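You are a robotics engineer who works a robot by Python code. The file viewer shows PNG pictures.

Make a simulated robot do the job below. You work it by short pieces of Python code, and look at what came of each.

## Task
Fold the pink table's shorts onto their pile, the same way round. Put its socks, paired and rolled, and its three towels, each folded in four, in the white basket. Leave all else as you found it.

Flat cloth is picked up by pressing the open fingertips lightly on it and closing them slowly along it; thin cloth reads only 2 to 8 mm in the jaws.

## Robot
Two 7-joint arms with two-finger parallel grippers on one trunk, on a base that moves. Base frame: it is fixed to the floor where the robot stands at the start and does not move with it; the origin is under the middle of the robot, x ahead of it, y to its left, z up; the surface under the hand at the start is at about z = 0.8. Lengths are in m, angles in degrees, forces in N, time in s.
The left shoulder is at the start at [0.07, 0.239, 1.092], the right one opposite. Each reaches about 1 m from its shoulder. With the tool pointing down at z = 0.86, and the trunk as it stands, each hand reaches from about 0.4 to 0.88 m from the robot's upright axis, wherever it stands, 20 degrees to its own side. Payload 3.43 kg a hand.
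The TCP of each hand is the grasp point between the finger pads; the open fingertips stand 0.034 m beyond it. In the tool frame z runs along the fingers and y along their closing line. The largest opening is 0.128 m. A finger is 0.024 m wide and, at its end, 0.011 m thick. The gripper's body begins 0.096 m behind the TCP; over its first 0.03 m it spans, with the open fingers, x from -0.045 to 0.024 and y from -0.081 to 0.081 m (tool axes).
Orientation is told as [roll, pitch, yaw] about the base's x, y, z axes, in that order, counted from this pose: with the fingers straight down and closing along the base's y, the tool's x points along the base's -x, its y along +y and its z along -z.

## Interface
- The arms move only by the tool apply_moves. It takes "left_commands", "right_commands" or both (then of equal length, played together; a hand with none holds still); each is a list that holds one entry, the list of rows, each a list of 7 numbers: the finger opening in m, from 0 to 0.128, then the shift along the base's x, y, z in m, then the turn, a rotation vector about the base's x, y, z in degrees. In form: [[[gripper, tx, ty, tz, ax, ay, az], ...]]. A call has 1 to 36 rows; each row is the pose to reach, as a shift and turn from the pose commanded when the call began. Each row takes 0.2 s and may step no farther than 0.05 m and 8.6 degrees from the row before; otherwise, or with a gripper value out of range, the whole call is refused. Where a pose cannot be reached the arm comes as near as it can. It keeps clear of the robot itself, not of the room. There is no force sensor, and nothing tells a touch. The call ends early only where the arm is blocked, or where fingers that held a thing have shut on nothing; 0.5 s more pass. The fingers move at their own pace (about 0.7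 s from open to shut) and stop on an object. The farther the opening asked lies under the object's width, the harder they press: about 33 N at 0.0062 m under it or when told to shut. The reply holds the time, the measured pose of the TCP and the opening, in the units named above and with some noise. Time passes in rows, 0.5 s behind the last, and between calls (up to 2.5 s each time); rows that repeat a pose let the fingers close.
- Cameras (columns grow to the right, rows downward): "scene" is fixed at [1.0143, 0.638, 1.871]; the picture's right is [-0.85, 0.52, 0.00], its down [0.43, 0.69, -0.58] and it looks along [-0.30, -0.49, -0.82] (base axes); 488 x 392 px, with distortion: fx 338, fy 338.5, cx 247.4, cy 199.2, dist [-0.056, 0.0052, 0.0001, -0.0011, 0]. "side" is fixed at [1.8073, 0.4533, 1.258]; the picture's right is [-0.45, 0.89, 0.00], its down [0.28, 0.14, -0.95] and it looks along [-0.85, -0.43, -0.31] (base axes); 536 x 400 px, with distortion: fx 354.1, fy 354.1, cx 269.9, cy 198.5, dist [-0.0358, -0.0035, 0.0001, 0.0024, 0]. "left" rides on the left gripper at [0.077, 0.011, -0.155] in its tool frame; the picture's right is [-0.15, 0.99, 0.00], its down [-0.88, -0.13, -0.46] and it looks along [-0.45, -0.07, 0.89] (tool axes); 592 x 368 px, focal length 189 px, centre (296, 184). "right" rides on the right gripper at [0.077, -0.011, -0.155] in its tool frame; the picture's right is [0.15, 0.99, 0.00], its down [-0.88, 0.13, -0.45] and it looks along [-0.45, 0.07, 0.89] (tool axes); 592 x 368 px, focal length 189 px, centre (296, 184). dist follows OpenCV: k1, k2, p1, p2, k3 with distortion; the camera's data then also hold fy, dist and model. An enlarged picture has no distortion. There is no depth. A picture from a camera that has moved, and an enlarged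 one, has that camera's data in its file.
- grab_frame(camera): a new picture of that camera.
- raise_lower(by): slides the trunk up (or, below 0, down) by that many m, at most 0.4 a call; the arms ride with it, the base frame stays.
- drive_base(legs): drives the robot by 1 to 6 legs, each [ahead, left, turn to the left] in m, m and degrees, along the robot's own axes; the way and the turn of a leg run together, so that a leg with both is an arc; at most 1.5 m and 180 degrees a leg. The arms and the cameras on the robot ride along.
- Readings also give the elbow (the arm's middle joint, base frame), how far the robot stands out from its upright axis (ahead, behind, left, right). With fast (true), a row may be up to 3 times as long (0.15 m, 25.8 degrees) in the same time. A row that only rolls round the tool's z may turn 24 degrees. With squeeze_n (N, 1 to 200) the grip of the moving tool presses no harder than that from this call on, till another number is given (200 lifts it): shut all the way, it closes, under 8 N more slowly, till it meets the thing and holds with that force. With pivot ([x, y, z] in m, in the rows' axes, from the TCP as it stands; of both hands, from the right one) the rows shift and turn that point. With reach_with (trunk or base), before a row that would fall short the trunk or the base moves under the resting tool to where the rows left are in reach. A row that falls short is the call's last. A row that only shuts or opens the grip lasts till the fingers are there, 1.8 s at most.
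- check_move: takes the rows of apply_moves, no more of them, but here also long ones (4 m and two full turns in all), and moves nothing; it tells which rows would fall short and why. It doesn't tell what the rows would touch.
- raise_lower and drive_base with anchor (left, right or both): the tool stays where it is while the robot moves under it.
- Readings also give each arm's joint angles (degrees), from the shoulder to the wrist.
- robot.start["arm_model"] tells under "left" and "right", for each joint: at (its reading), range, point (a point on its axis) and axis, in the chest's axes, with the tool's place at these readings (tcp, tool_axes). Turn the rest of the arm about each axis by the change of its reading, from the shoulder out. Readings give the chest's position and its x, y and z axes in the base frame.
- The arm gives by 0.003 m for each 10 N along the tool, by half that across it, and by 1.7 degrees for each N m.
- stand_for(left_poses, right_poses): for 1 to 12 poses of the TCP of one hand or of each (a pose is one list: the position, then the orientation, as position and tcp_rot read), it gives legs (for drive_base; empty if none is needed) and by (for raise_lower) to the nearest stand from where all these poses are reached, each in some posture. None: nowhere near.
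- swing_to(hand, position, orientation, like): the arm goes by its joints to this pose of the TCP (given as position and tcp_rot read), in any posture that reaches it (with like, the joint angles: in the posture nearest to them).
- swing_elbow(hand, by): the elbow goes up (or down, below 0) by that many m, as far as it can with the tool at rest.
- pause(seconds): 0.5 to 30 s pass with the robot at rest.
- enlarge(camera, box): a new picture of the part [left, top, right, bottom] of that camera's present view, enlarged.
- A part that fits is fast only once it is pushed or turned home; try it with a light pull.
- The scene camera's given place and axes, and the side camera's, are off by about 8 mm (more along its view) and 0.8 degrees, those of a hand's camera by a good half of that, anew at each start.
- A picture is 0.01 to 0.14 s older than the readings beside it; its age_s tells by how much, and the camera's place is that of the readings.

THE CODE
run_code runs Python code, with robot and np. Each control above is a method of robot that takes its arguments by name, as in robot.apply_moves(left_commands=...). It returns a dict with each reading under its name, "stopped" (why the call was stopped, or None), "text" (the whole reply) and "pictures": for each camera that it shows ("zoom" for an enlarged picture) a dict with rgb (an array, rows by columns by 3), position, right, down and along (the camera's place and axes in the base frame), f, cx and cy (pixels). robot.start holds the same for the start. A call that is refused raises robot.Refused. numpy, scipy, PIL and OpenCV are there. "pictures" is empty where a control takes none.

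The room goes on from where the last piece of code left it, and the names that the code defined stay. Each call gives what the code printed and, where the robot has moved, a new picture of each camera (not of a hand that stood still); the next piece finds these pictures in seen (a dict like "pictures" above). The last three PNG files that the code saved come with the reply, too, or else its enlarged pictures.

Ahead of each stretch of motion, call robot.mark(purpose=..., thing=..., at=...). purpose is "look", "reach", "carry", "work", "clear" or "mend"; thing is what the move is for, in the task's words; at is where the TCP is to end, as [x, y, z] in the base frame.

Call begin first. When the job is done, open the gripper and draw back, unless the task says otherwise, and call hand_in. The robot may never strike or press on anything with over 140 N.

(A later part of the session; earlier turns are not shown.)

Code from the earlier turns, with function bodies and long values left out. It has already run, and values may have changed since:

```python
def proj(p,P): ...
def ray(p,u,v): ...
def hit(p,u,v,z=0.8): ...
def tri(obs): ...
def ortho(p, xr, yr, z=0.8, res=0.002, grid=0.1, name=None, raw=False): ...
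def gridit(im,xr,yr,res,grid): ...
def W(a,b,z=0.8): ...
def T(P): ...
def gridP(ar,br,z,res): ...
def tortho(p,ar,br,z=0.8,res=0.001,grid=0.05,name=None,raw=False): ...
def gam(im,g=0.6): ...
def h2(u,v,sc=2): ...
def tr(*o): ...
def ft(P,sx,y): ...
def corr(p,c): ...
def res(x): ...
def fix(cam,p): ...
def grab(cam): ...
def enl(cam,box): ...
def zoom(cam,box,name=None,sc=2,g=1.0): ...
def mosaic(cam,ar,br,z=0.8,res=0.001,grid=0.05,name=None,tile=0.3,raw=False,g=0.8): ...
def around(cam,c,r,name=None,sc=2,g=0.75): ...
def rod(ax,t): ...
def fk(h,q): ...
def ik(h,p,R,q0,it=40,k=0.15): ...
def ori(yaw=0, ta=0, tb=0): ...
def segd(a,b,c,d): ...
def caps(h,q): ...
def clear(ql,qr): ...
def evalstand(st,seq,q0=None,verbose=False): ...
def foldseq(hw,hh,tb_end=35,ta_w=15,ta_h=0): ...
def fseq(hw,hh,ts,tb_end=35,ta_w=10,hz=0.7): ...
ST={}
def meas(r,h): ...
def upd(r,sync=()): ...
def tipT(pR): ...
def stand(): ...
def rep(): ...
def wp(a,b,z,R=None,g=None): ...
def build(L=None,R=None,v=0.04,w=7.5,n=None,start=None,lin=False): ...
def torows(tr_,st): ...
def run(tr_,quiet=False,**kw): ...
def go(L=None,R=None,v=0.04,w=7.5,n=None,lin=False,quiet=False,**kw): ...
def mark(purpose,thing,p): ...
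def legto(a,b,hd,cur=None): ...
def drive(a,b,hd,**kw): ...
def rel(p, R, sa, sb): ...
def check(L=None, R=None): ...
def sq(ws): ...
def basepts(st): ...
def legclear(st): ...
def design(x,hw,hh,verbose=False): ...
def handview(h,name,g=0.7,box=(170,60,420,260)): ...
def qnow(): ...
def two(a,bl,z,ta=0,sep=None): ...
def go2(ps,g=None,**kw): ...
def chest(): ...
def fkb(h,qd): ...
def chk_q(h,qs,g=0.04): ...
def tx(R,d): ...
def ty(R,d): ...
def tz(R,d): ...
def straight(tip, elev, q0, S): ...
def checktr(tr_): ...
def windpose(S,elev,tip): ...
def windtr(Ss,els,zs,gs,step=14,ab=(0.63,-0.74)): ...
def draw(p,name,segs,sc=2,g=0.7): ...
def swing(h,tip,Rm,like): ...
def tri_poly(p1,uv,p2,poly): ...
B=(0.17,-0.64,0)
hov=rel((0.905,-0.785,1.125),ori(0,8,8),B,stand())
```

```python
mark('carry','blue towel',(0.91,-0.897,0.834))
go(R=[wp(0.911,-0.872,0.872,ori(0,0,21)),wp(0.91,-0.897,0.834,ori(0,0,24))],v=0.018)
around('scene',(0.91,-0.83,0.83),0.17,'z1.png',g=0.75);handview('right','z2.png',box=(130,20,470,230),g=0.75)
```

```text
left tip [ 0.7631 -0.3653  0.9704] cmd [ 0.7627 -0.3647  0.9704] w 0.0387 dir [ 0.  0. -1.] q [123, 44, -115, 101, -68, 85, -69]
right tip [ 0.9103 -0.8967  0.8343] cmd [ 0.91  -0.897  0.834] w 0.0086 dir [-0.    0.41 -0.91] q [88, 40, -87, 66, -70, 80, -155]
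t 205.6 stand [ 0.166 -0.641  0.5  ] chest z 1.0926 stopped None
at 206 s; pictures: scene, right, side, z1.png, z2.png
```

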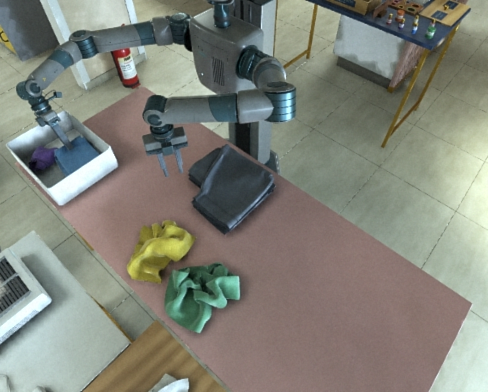

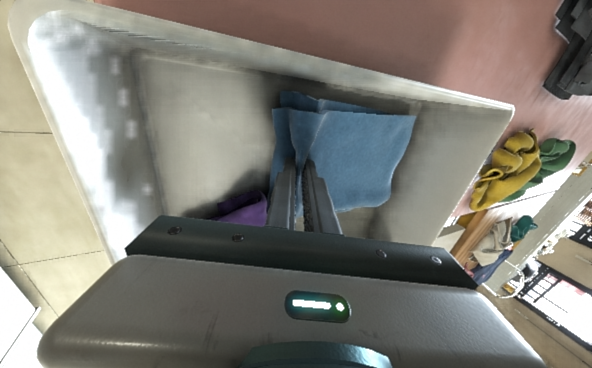

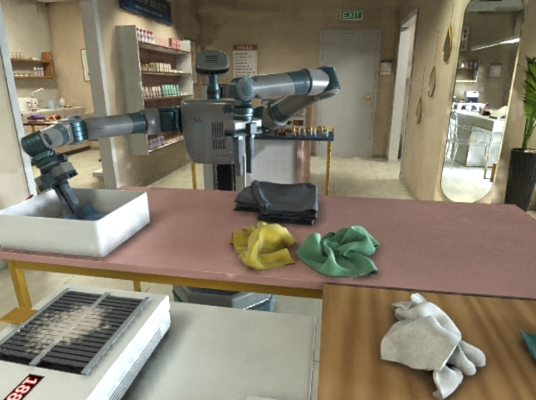

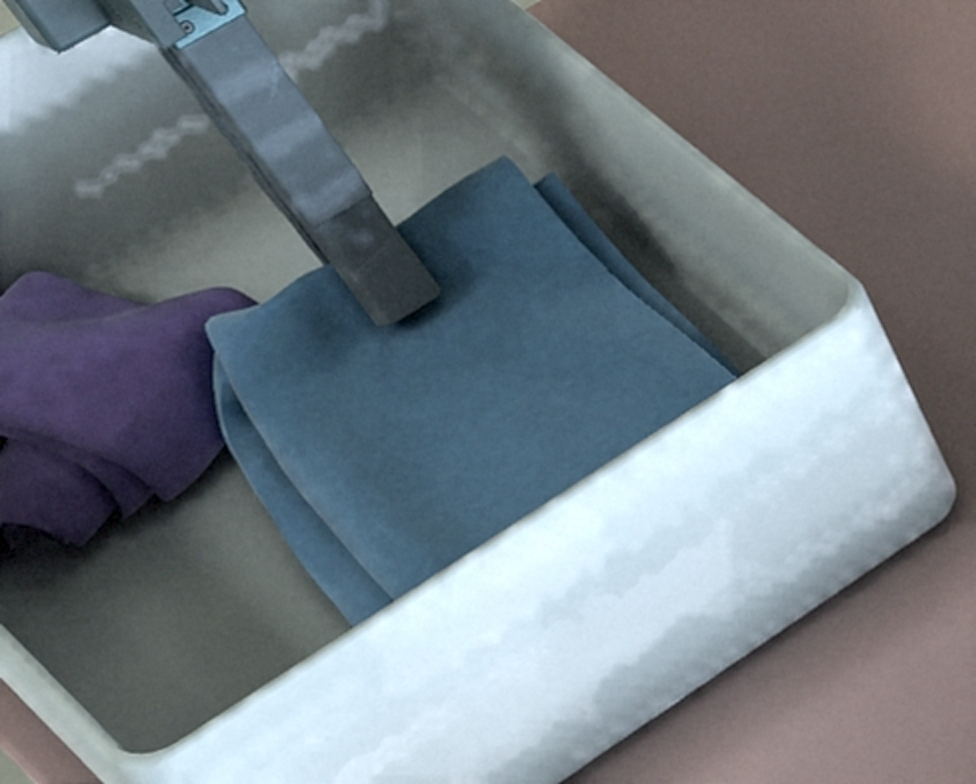

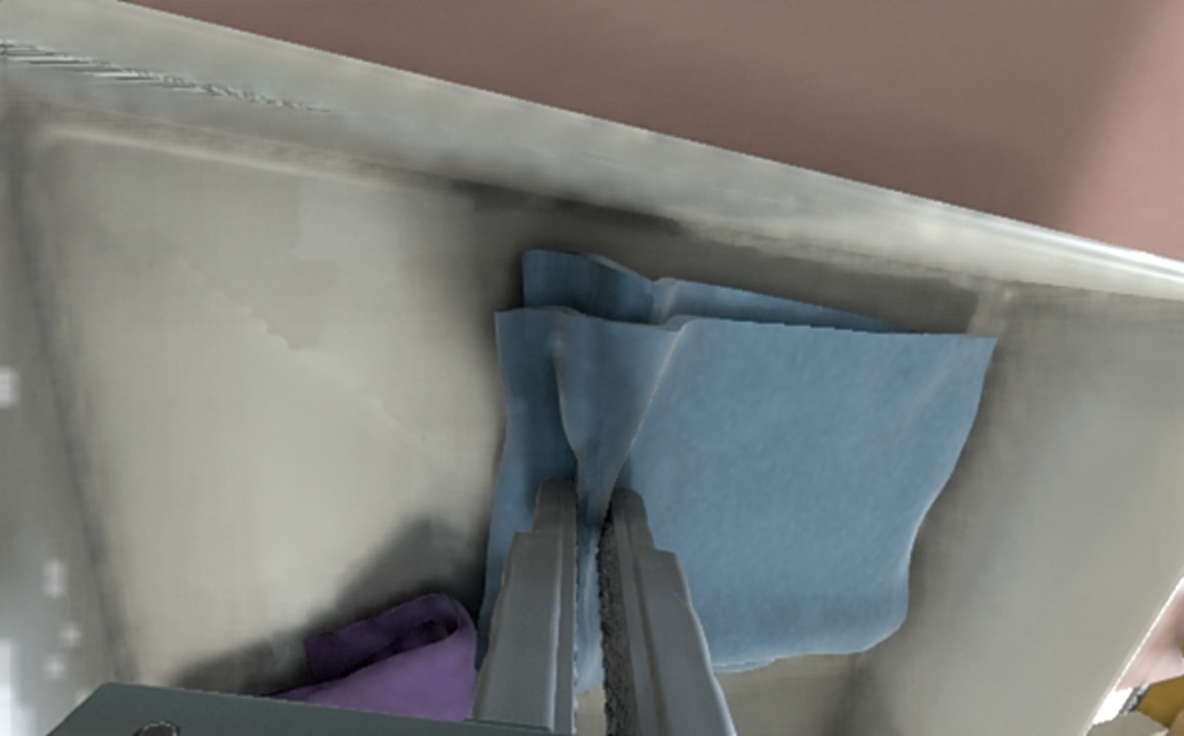

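```python
mark('clear','blue towel',(0.89,-0.9,0.96))
go(R=[wp(0.91,-0.909,0.838),wp(0.91,-0.914,0.842,ori(0,0,21),0.034),wp(0.91,-0.935,0.875,ori(0,0,14),0.04),wp(0.88,-0.91,0.965,ori(-10,0,0),0.04)],n=[2,3,2,3])
around('scene',(0.91,-0.83,0.83),0.17,'z1.png',g=0.75)
tortho(grab('right'),(0.78,1.12),(-1.08,-0.66),z=0.82,res=0.0006,name='z2.png')
```

```text
left tip [ 0.7633 -0.3651  0.9701] cmd [ 0.7627 -0.3647  0.9704] w 0.0387 dir [-0. -0. -1.] q [123, 44, -115, 101, -67, 85, -69]
right tip [ 0.8803 -0.9096  0.9649] cmd [ 0.88  -0.91   0.965] w 0.0395 dir [ 0.  0. -1.] q [106, 35, -95, 74, -79, 97, -130]
t 208.1 stand [ 0.166 -0.641  0.5  ] chest z 1.0913 stopped None
at 208 s; pictures: scene, right, side, z1.png, z2.png
```

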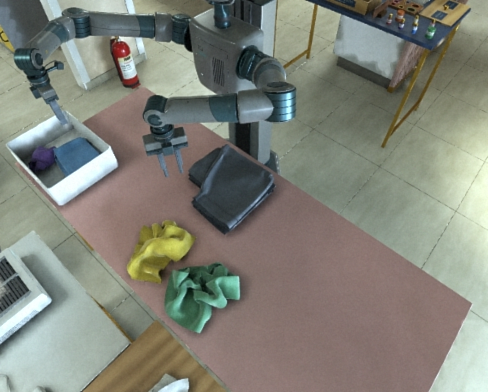

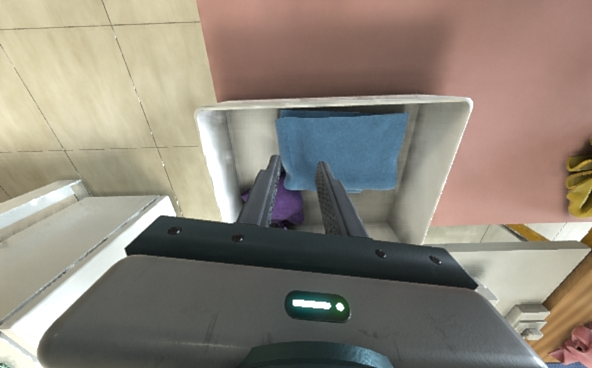

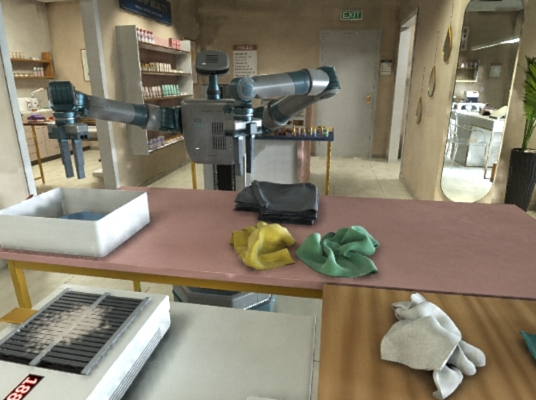

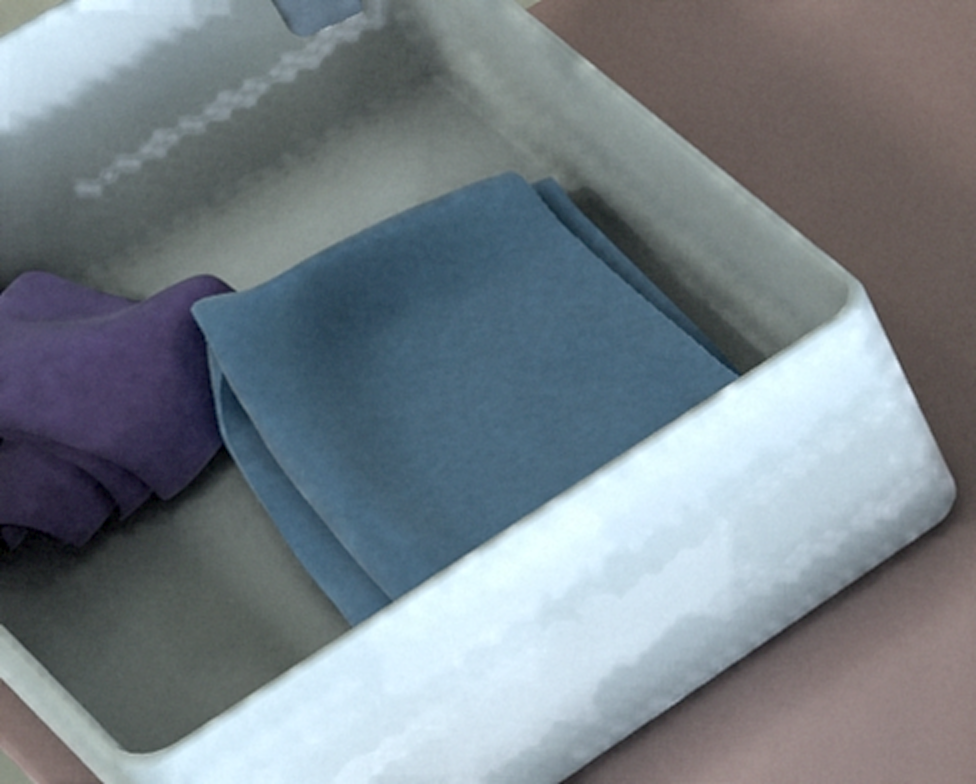

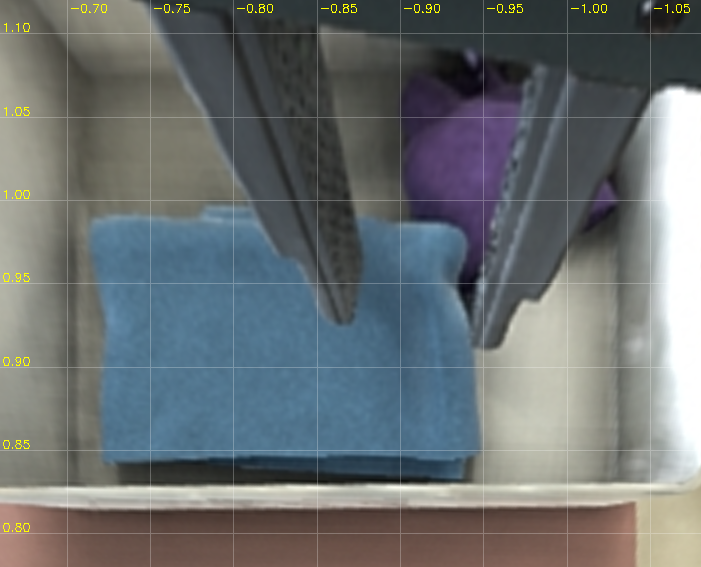

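```python
zr=zoom('right',(320,130,430,205),'z1.png',g=0.6); zr2=zoom('right',(265,90,425,160),'z2.png',g=0.6); zc=around('scene',(0.98,-0.85,0.82),0.08,'z3.png',g=0.5)
```

```text
at 208 s; pictures: z1.png, z2.png, z3.png
```

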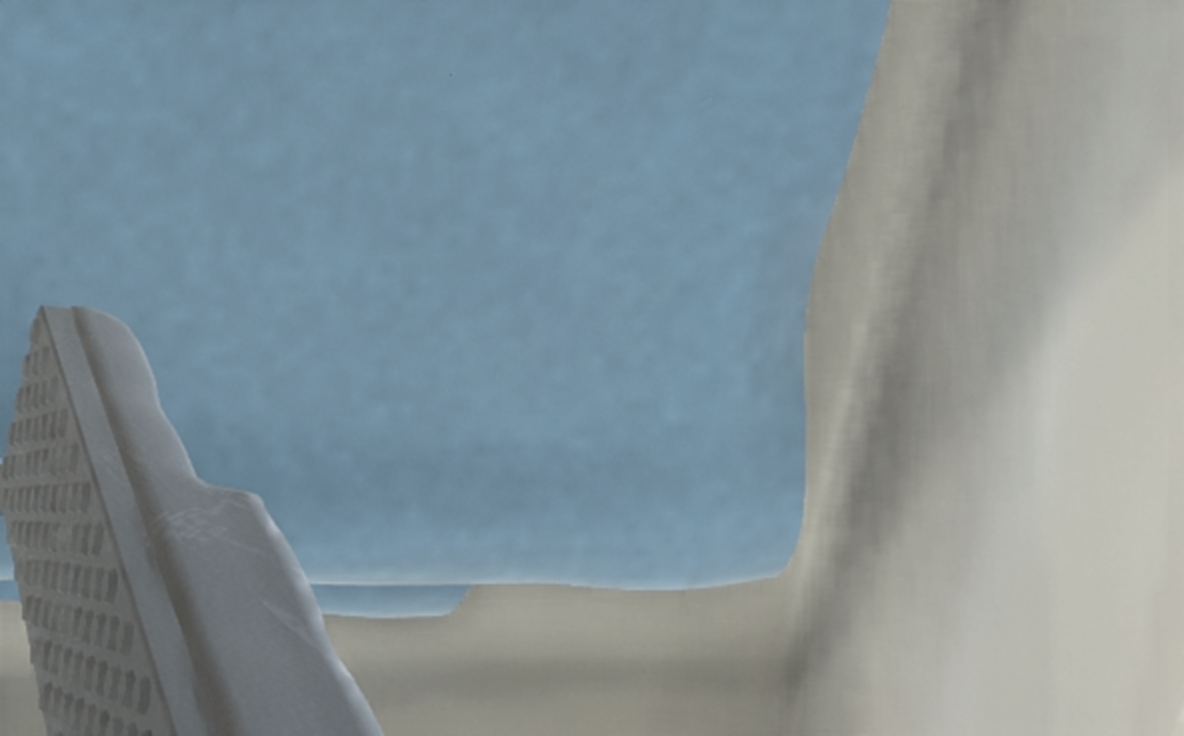

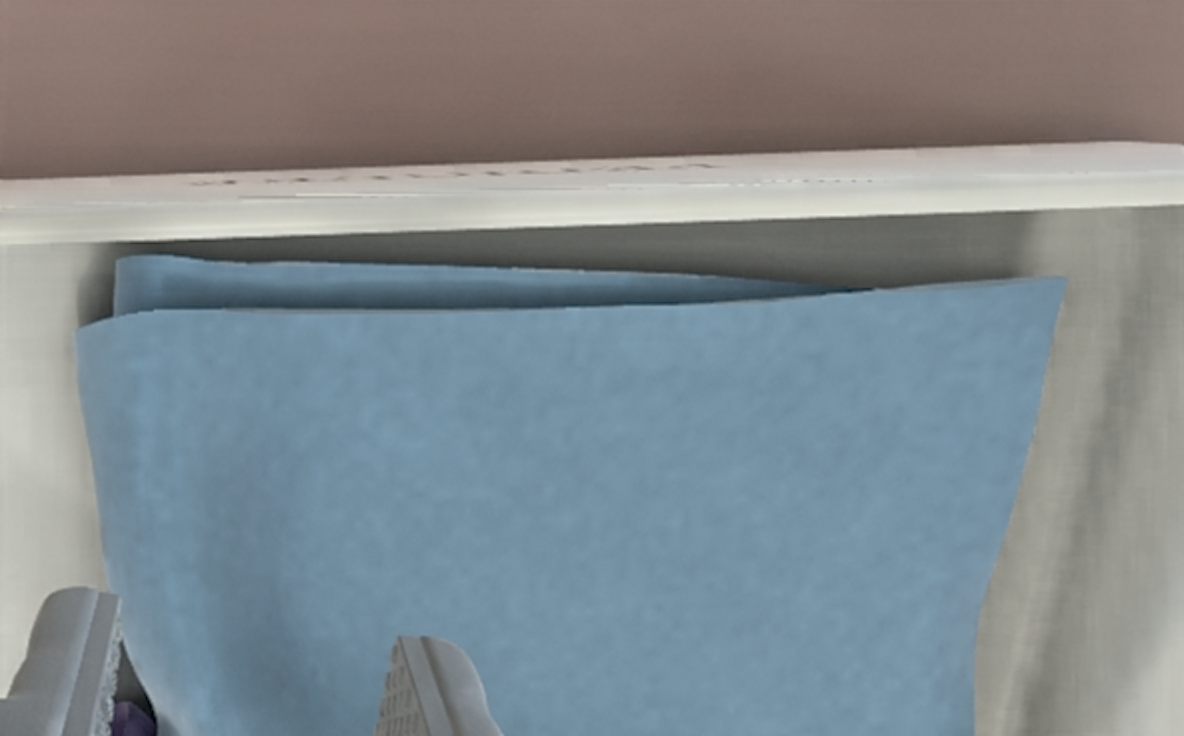

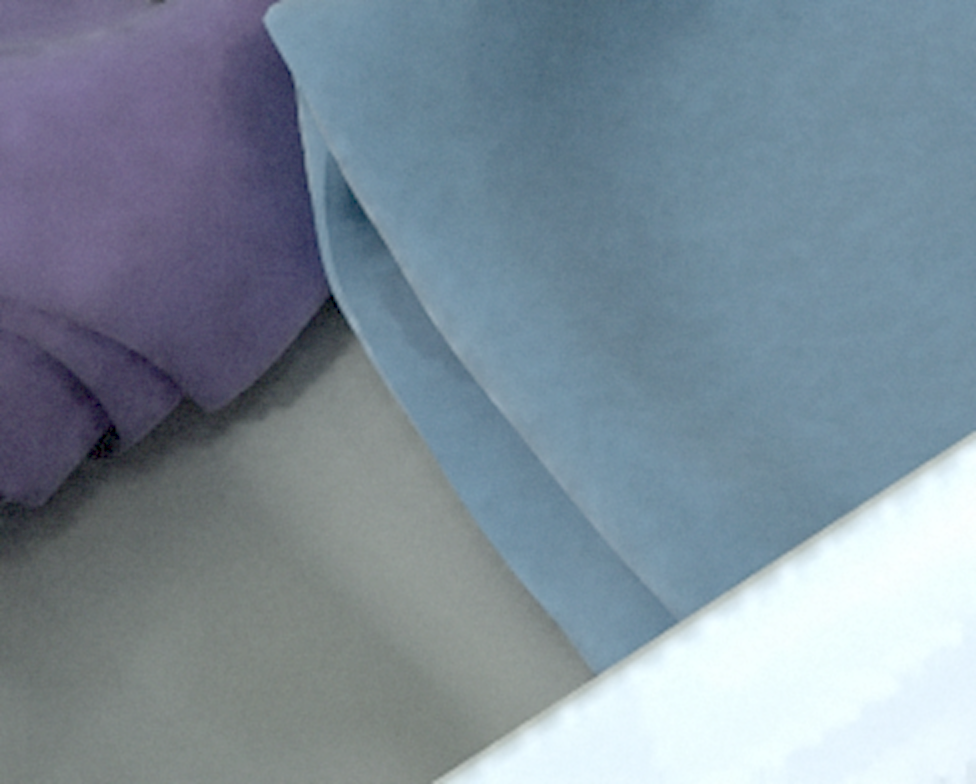

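```python
mark('mend','blue towel',(0.908,-0.919,0.82))
go(R=[wp(0.905,-0.922,0.875,ori(0,0,8),0.06),wp(0.908,-0.919,0.82,ori(0,0,10),0.06)],v=[0.035,0.018],quiet=True)
handview('right','z1.png',box=(190,70,440,230),g=0.7)
go(R=[wp(0.908,-0.921,0.822,g=0),None],n=[6,1],lin=True)
handview('right','z2.png',box=(190,70,440,230),g=0.7);around('scene',(0.91,-0.86,0.83),0.13,'z3.png',g=0.6)
```

```text
left tip [ 0.763  -0.365   0.9703] cmd [ 0.7627 -0.3647  0.9704] w 0.0387 dir [ 0.  0. -1.] q [123, 44, -115, 101, -68, 84, -69]
right tip [ 0.9082 -0.9199  0.8226] cmd [ 0.908 -0.921  0.822] w 0.0106 dir [ 0.    0.18 -0.98] q [92, 38, -94, 69, -79, 82, -149]
t 217.6 stand [ 0.166 -0.641  0.5  ] chest z 1.095 stopped None
at 218 s; pictures: scene, right, side, z1.png, z2.png, z3.png
```

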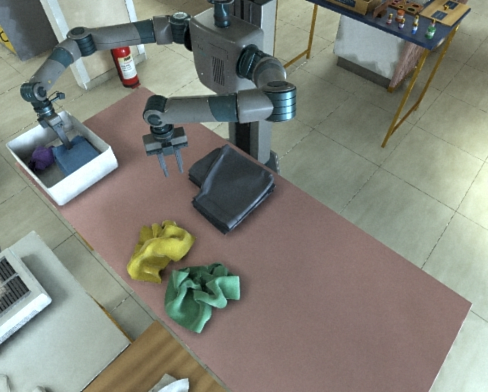

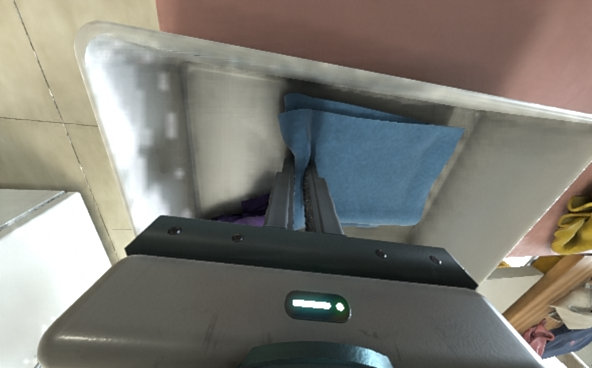

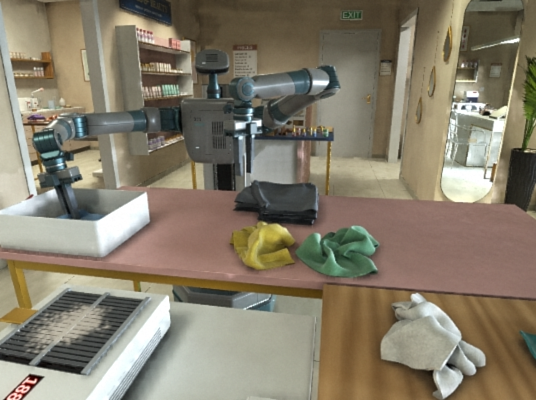

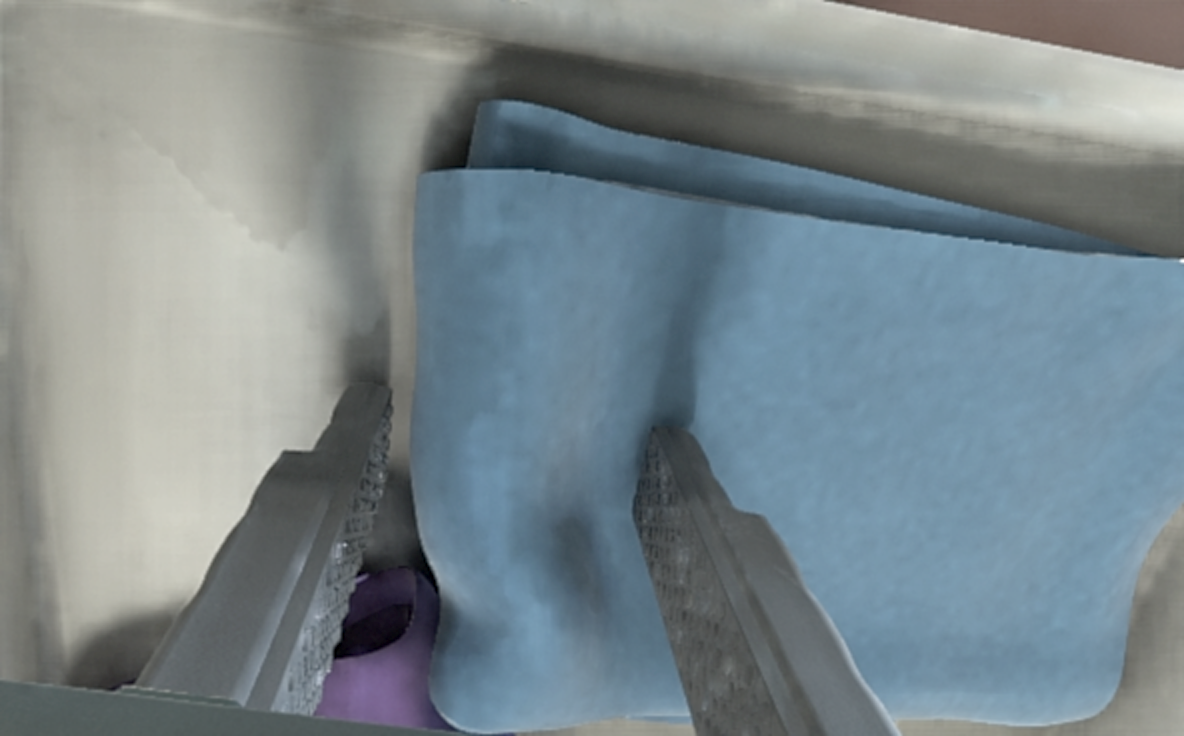

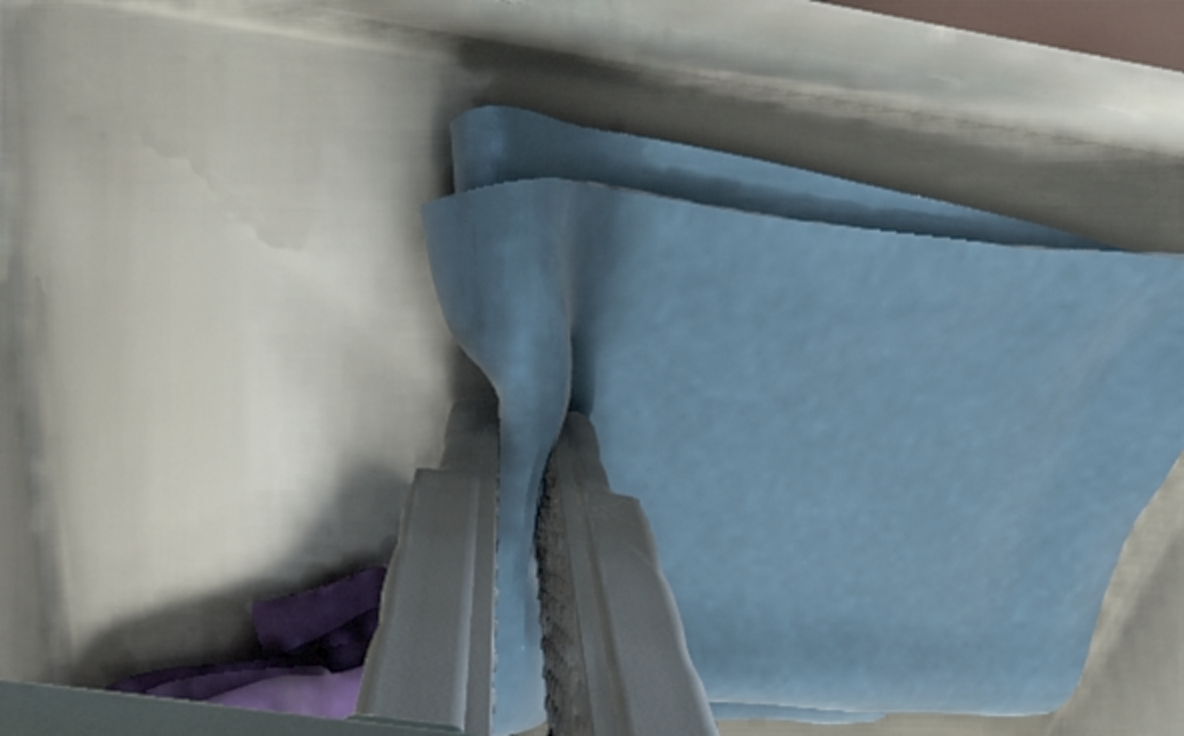

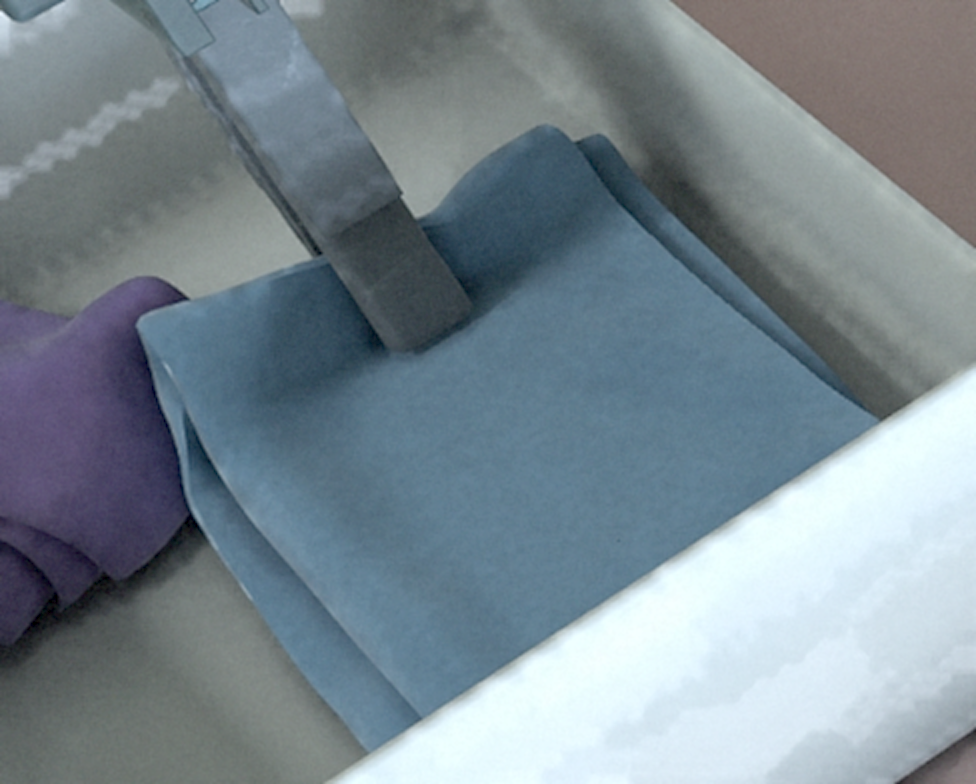

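```python
def ends(name):
    p=zoom('right',(280,90,480,250)); tortho(p,(0.8,1.02),(-0.98,-0.68),z=0.82,res=0.0004,grid=0.02,name=name)
ends('z1.png')
mark('mend','blue towel',(0.903,-0.948,0.835))
go(R=[wp(0.906,-0.934,0.834,ori(0,0,10)),wp(0.903,-0.948,0.835,ori(0,0,10))],v=0.008)
ends('z2.png');around('scene',(0.93,-0.9,0.83),0.15,'z3.png',g=0.6)
```

```text
left tip [ 0.763  -0.3652  0.9704] cmd [ 0.7627 -0.3647  0.9704] w 0.0387 dir [ 0.  0. -1.] q [123, 44, -115, 101, -68, 84, -69]
right tip [ 0.9034 -0.9473  0.8353] cmd [ 0.903 -0.948  0.835] w 0.0102 dir [ 0.    0.18 -0.98] q [92, 40, -93, 69, -79, 84, -151]
t 219.1 stand [ 0.166 -0.641  0.5  ] chest z 1.0949 stopped None
at 219 s; pictures: scene, right, side, z1.png, z2.png, z3.png
```

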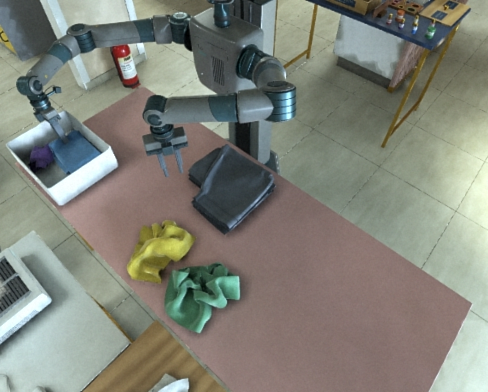

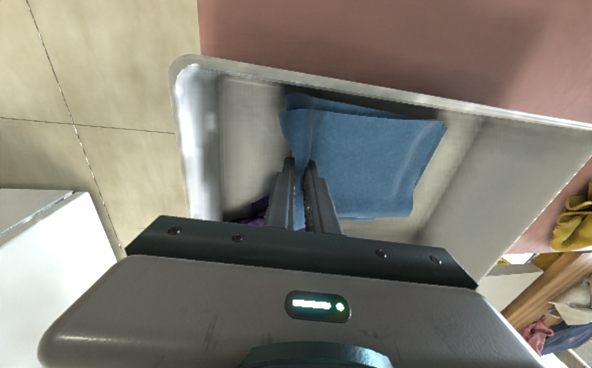

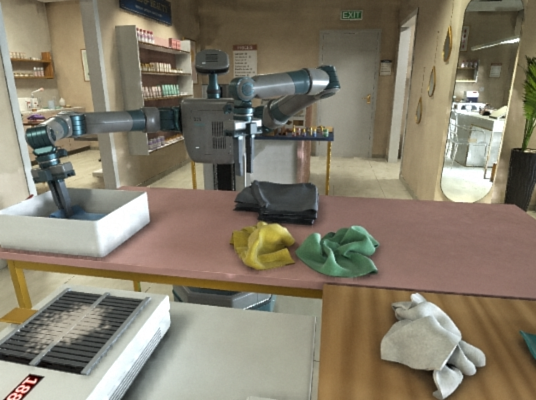

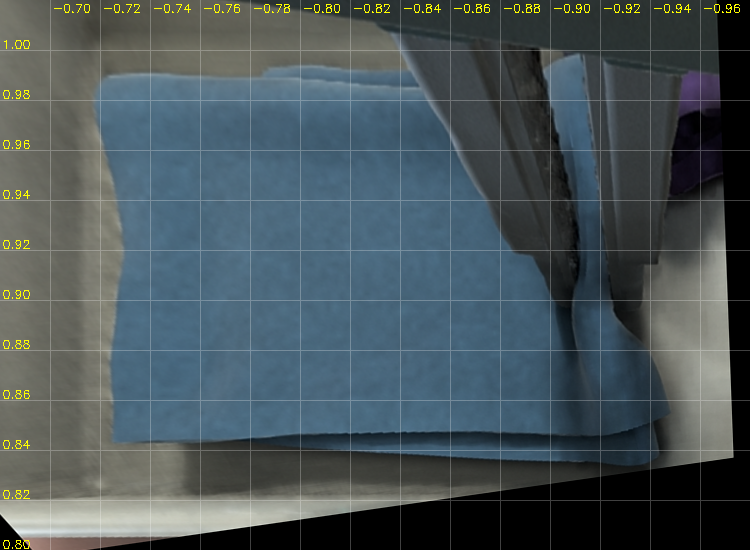

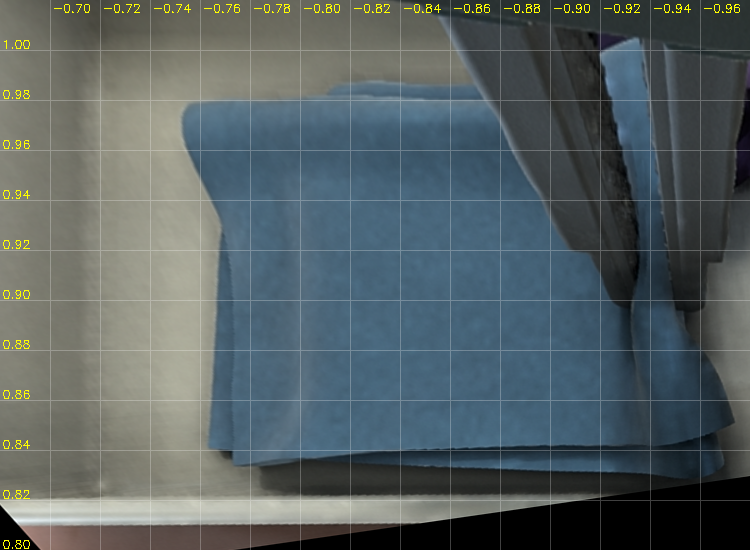

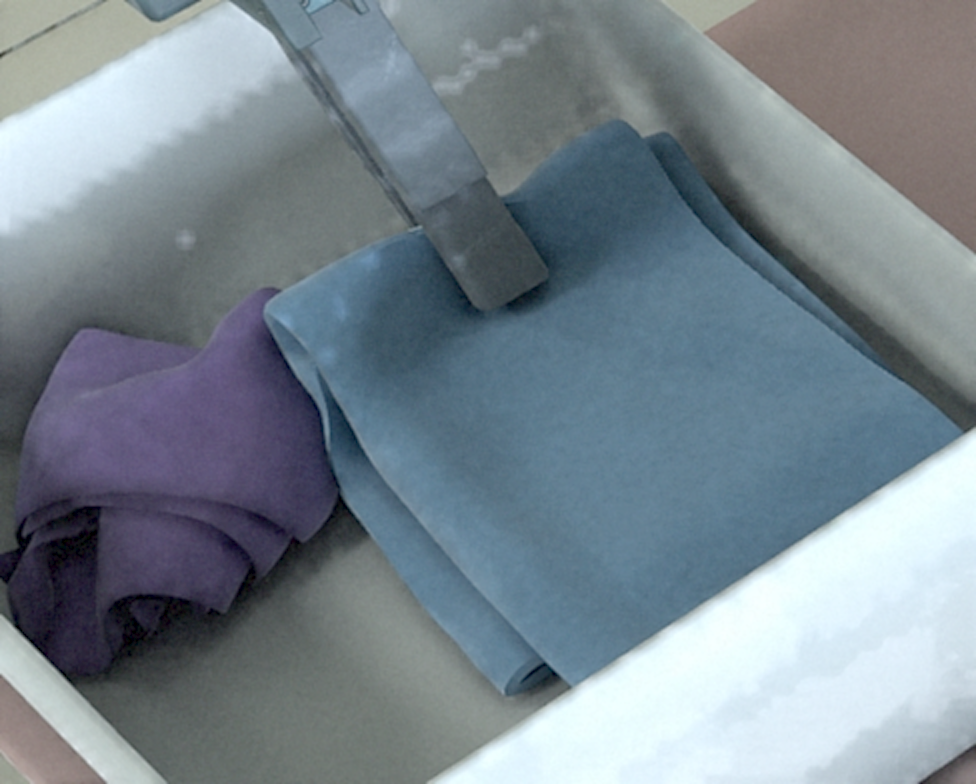

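```python
im=mosaic('scene',(0.78,1.12),(-1.08,-0.66),z=0.825,res=0.0005,name='z1.png',tile=0.22,g=0.6)
zc=around('scene',(0.93,-0.9,0.83),0.15); 
print('bottom end',T(hit(zc,*h2(512,692),0.808)),'sock near',T(hit(zc,*h2(268,290),0.845)),T(hit(zc,*h2(85,328),0.83)),'sock left',T(hit(zc,*h2(338,495),0.81)))
around('side',(0.93,-0.9,0.87),0.15,'z3.png',g=0.7)
```

```text
bottom end [ 0.99013139 -0.81077999  0.808     ] sock near [ 0.95711901 -0.98468722  0.845     ] [ 1.00382211 -1.03266511  0.83      ] sock left [ 0.983489  -0.9260691  0.81     ]
at 219 s; pictures: z1.png, z3.png
```

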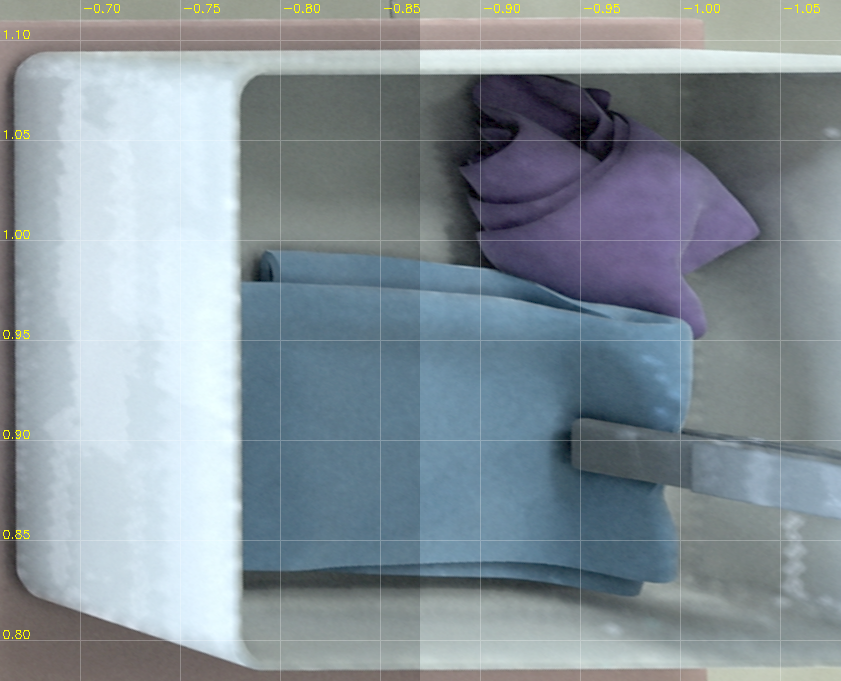

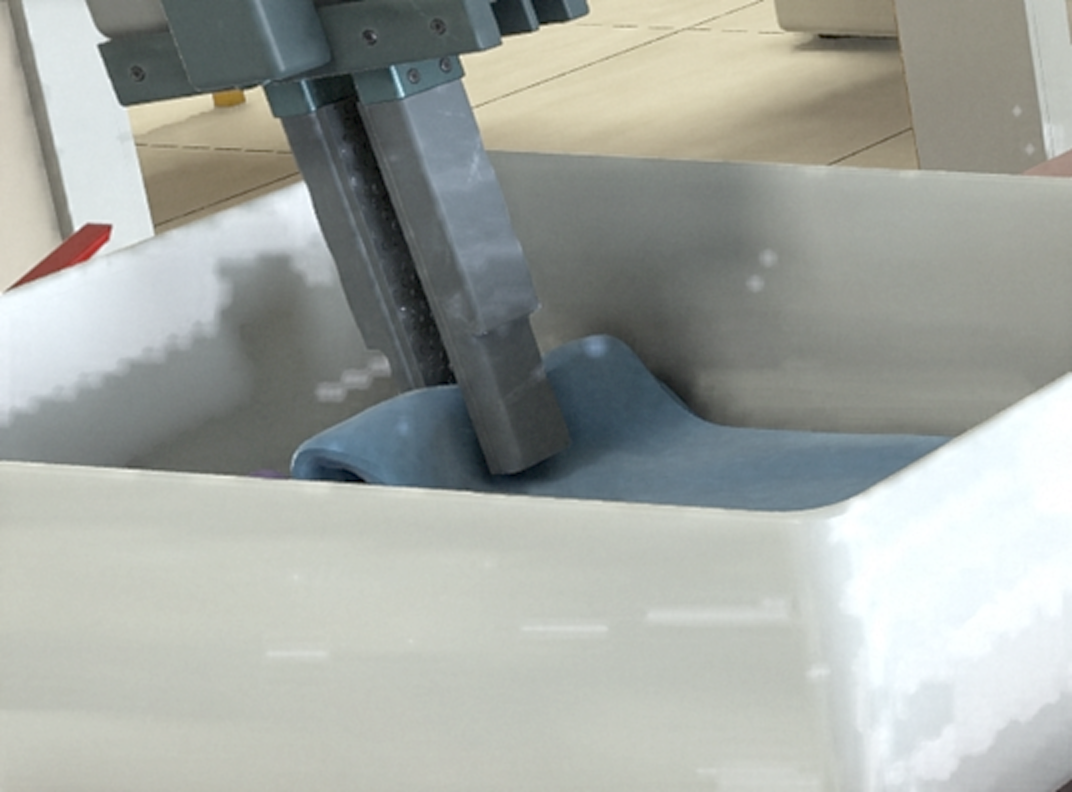

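```python
rep()
around('scene',(0.93,-0.86,0.83),0.24,'s1.png',1.0)
around('side',(0.93,-0.86,0.85),0.24,'s2.png',1.0)
handview('right','s3.png')
```

```text
left tip [ 0.763  -0.3652  0.9704] cmd [ 0.7627 -0.3647  0.9704] w 0.0387 dir [ 0.  0. -1.] q [123, 44, -115, 101, -68, 84, -69]
right tip [ 0.9034 -0.9473  0.8353] cmd [ 0.903 -0.948  0.835] w 0.0102 dir [ 0.    0.18 -0.98] q [92, 40, -93, 69, -79, 84, -151]
t 219.1 stand [ 0.166 -0.641  0.5  ] chest z 1.0949 stopped None
at 219 s; pictures: s1.png, s2.png, s3.png
```

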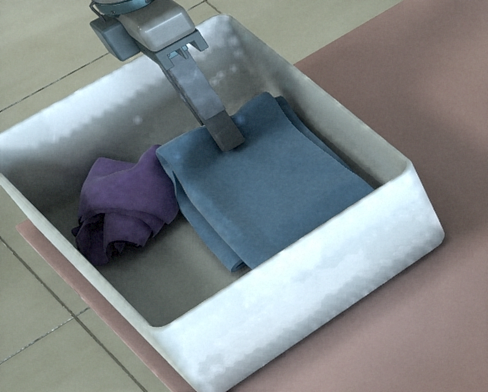

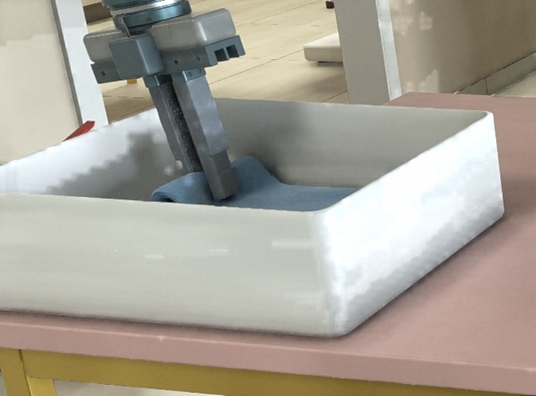

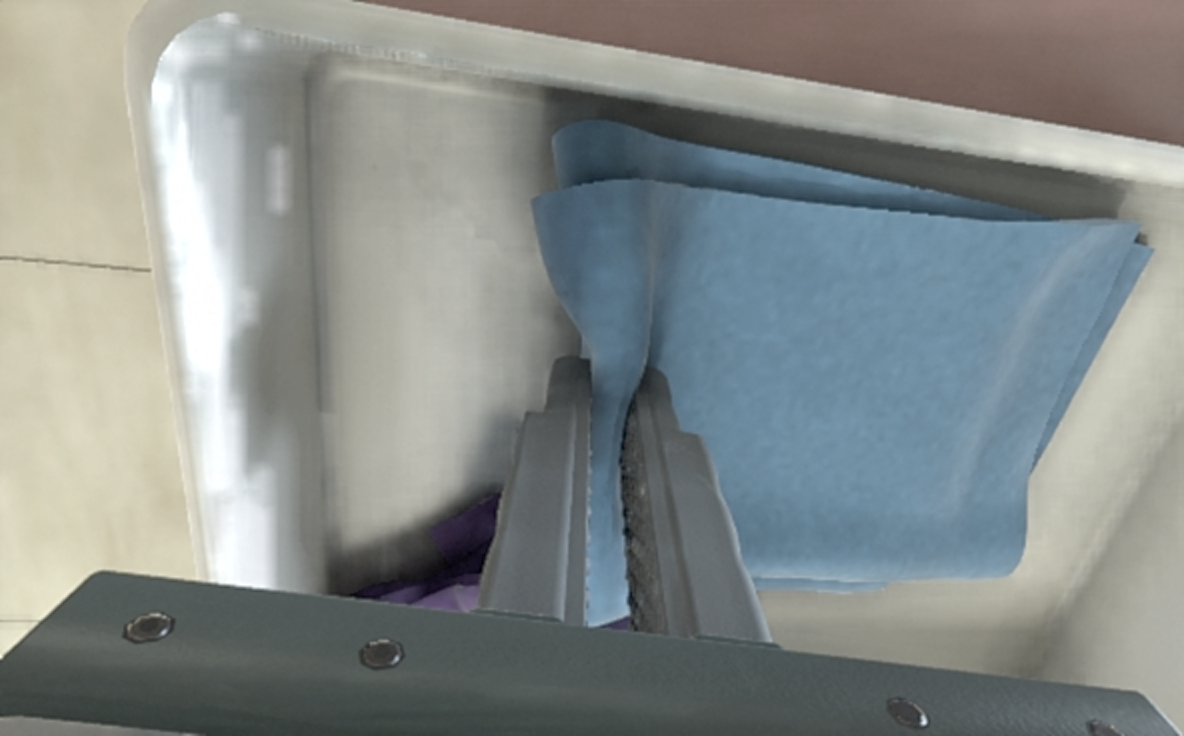

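```python
z=zoom('right',(150,40,450,260))
tortho(z,(0.78,1.10),(-1.06,-0.66),0.818,0.0005,0.05,'s1.png')
mosaic('scene',(0.78,1.10),(-1.06,-0.66),0.818,0.0005,name='s2.png',tile=0.4,g=0.9)
```

```text
at 219 s; pictures: s1.png, s2.png
```

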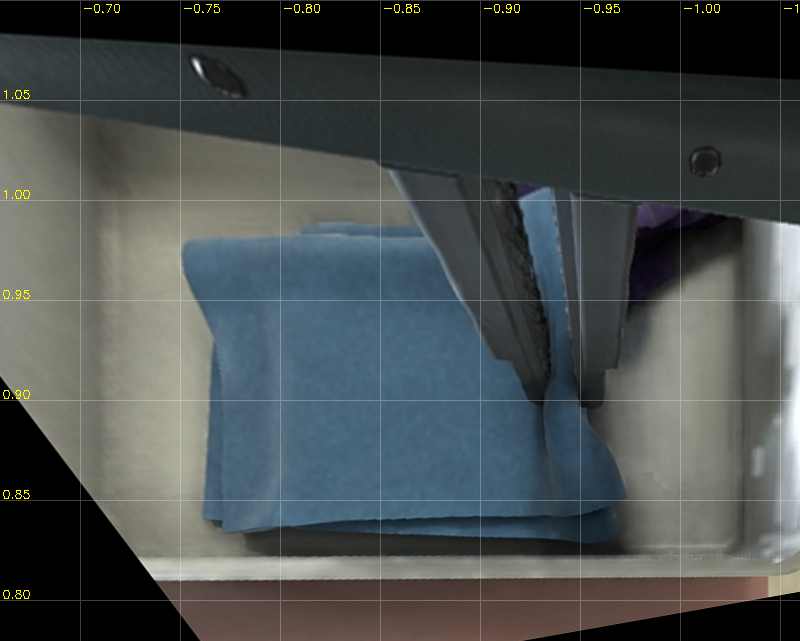

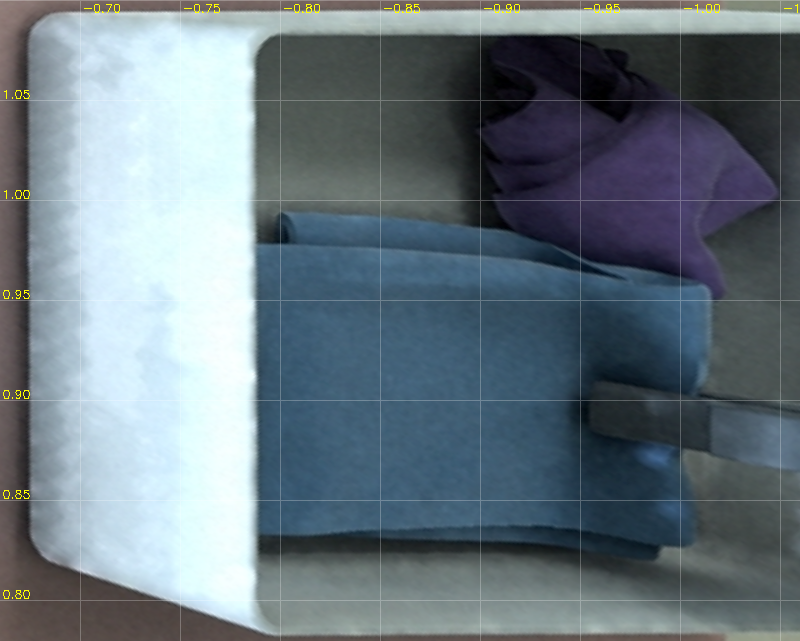

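```python
mark('mend','blue towel',(0.903,-0.73,1.03))
go(R=[wp(0.903,-0.93,0.90,ori(0,0,6)),wp(0.903,-0.86,0.995,ori(0,0,2)),wp(0.903,-0.79,1.03,ori(0,0,0)),wp(0.903,-0.73,1.03,ori(0,0,0))],v=0.03)
around('scene',(0.93,-0.78,0.90),0.24,'s1.png',1.0)
around('side',(0.93,-0.78,0.92),0.24,'s2.png',1.0)
handview('right','s3.png')
```

```text
left tip [ 0.763  -0.3645  0.9702] cmd [ 0.7627 -0.3647  0.9704] w 0.0387 dir [-0. -0. -1.] q [123, 44, -115, 101, -67, 85, -69]
right tip [ 0.9032 -0.729   1.0301] cmd [ 0.903 -0.73   1.03 ] w 0.0102 dir [ 0.  0. -1.] q [109, 13, -93, 57, -75, 101, -135]
t 222.2 stand [ 0.166 -0.641  0.5  ] chest z 1.0914 stopped None
at 223 s; pictures: scene, right, side, s1.png, s2.png, s3.png
```

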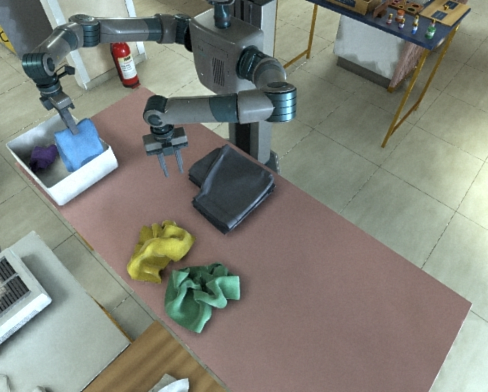

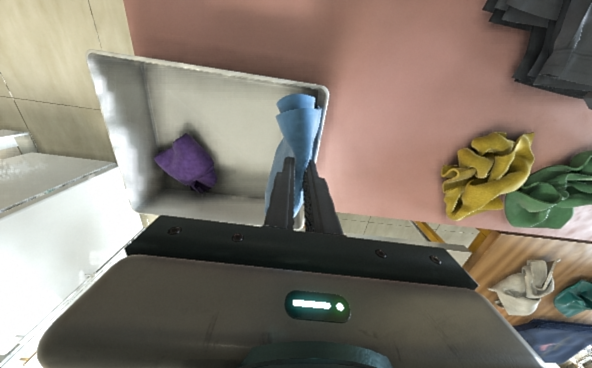

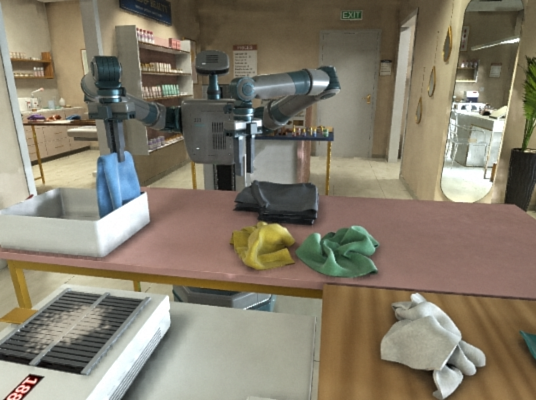

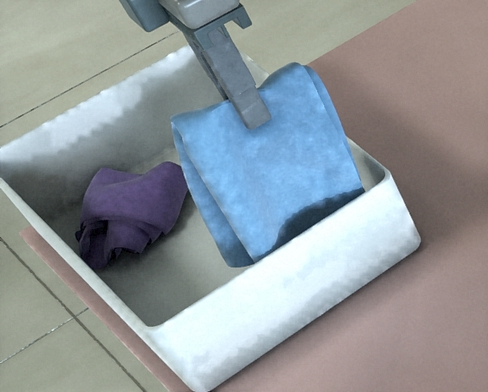

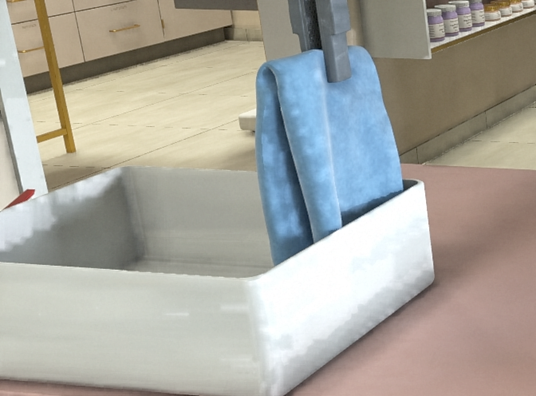

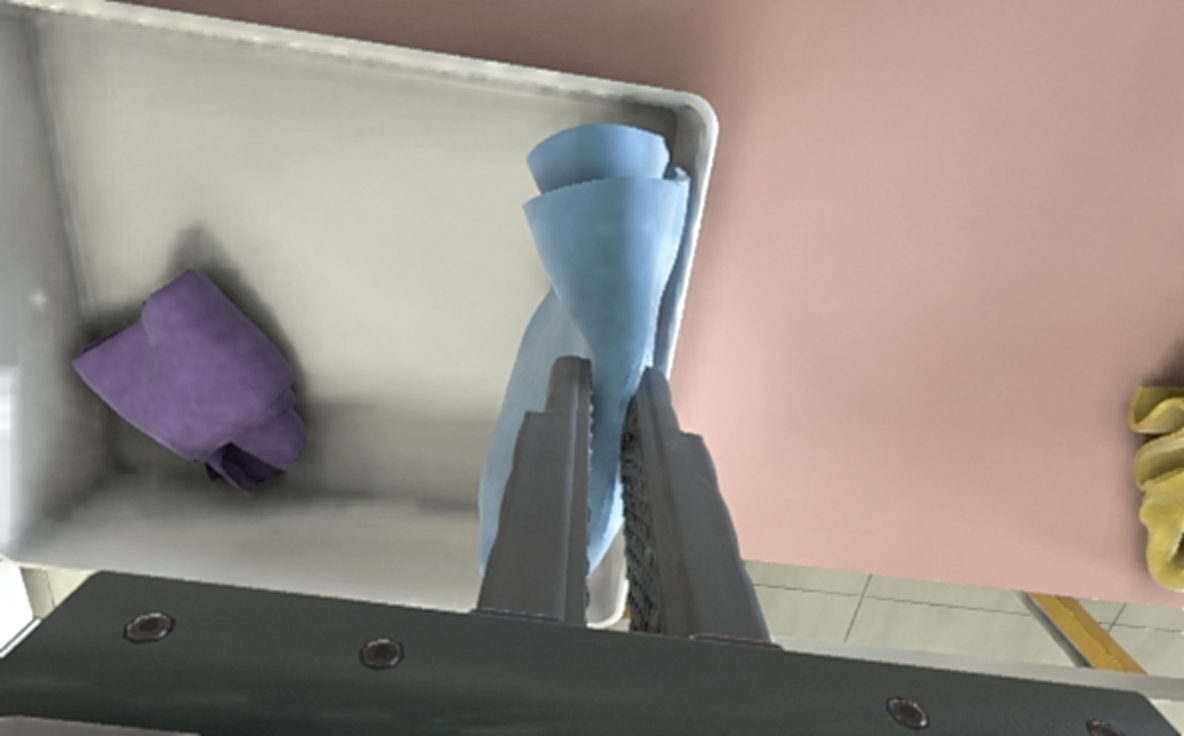

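```python
mark('mend','blue towel',(0.903,-0.905,0.852))
go(R=[wp(0.903,-0.715,0.995,ori(0,0,0)),wp(0.903,-0.735,0.972),wp(0.903,-0.79,0.935),wp(0.903,-0.85,0.895),wp(0.903,-0.905,0.852)],v=0.025)
z=handview('right','s3.png')
z=zoom('right',(150,40,450,260))
tortho(z,(0.78,1.10),(-1.06,-0.66),0.818,0.0005,0.05,'s1.png')
mosaic('scene',(0.78,1.10),(-1.06,-0.66),0.818,0.0005,name='s2.png',tile=0.4,g=0.9)
```

```text
left tip [ 0.763  -0.3648  0.9702] cmd [ 0.7627 -0.3647  0.9704] w 0.0387 dir [-0. -0. -1.] q [123, 44, -115, 101, -67, 85, -69]
right tip [ 0.9033 -0.9037  0.8521] cmd [ 0.903 -0.905  0.852] w 0.0102 dir [-0. -0. -1.] q [97, 33, -98, 72, -83, 88, -142]
t 226.1 stand [ 0.166 -0.641  0.5  ] chest z 1.0909 stopped None
at 226 s; pictures: scene, right, side, s3.png, s1.png, s2.png
```

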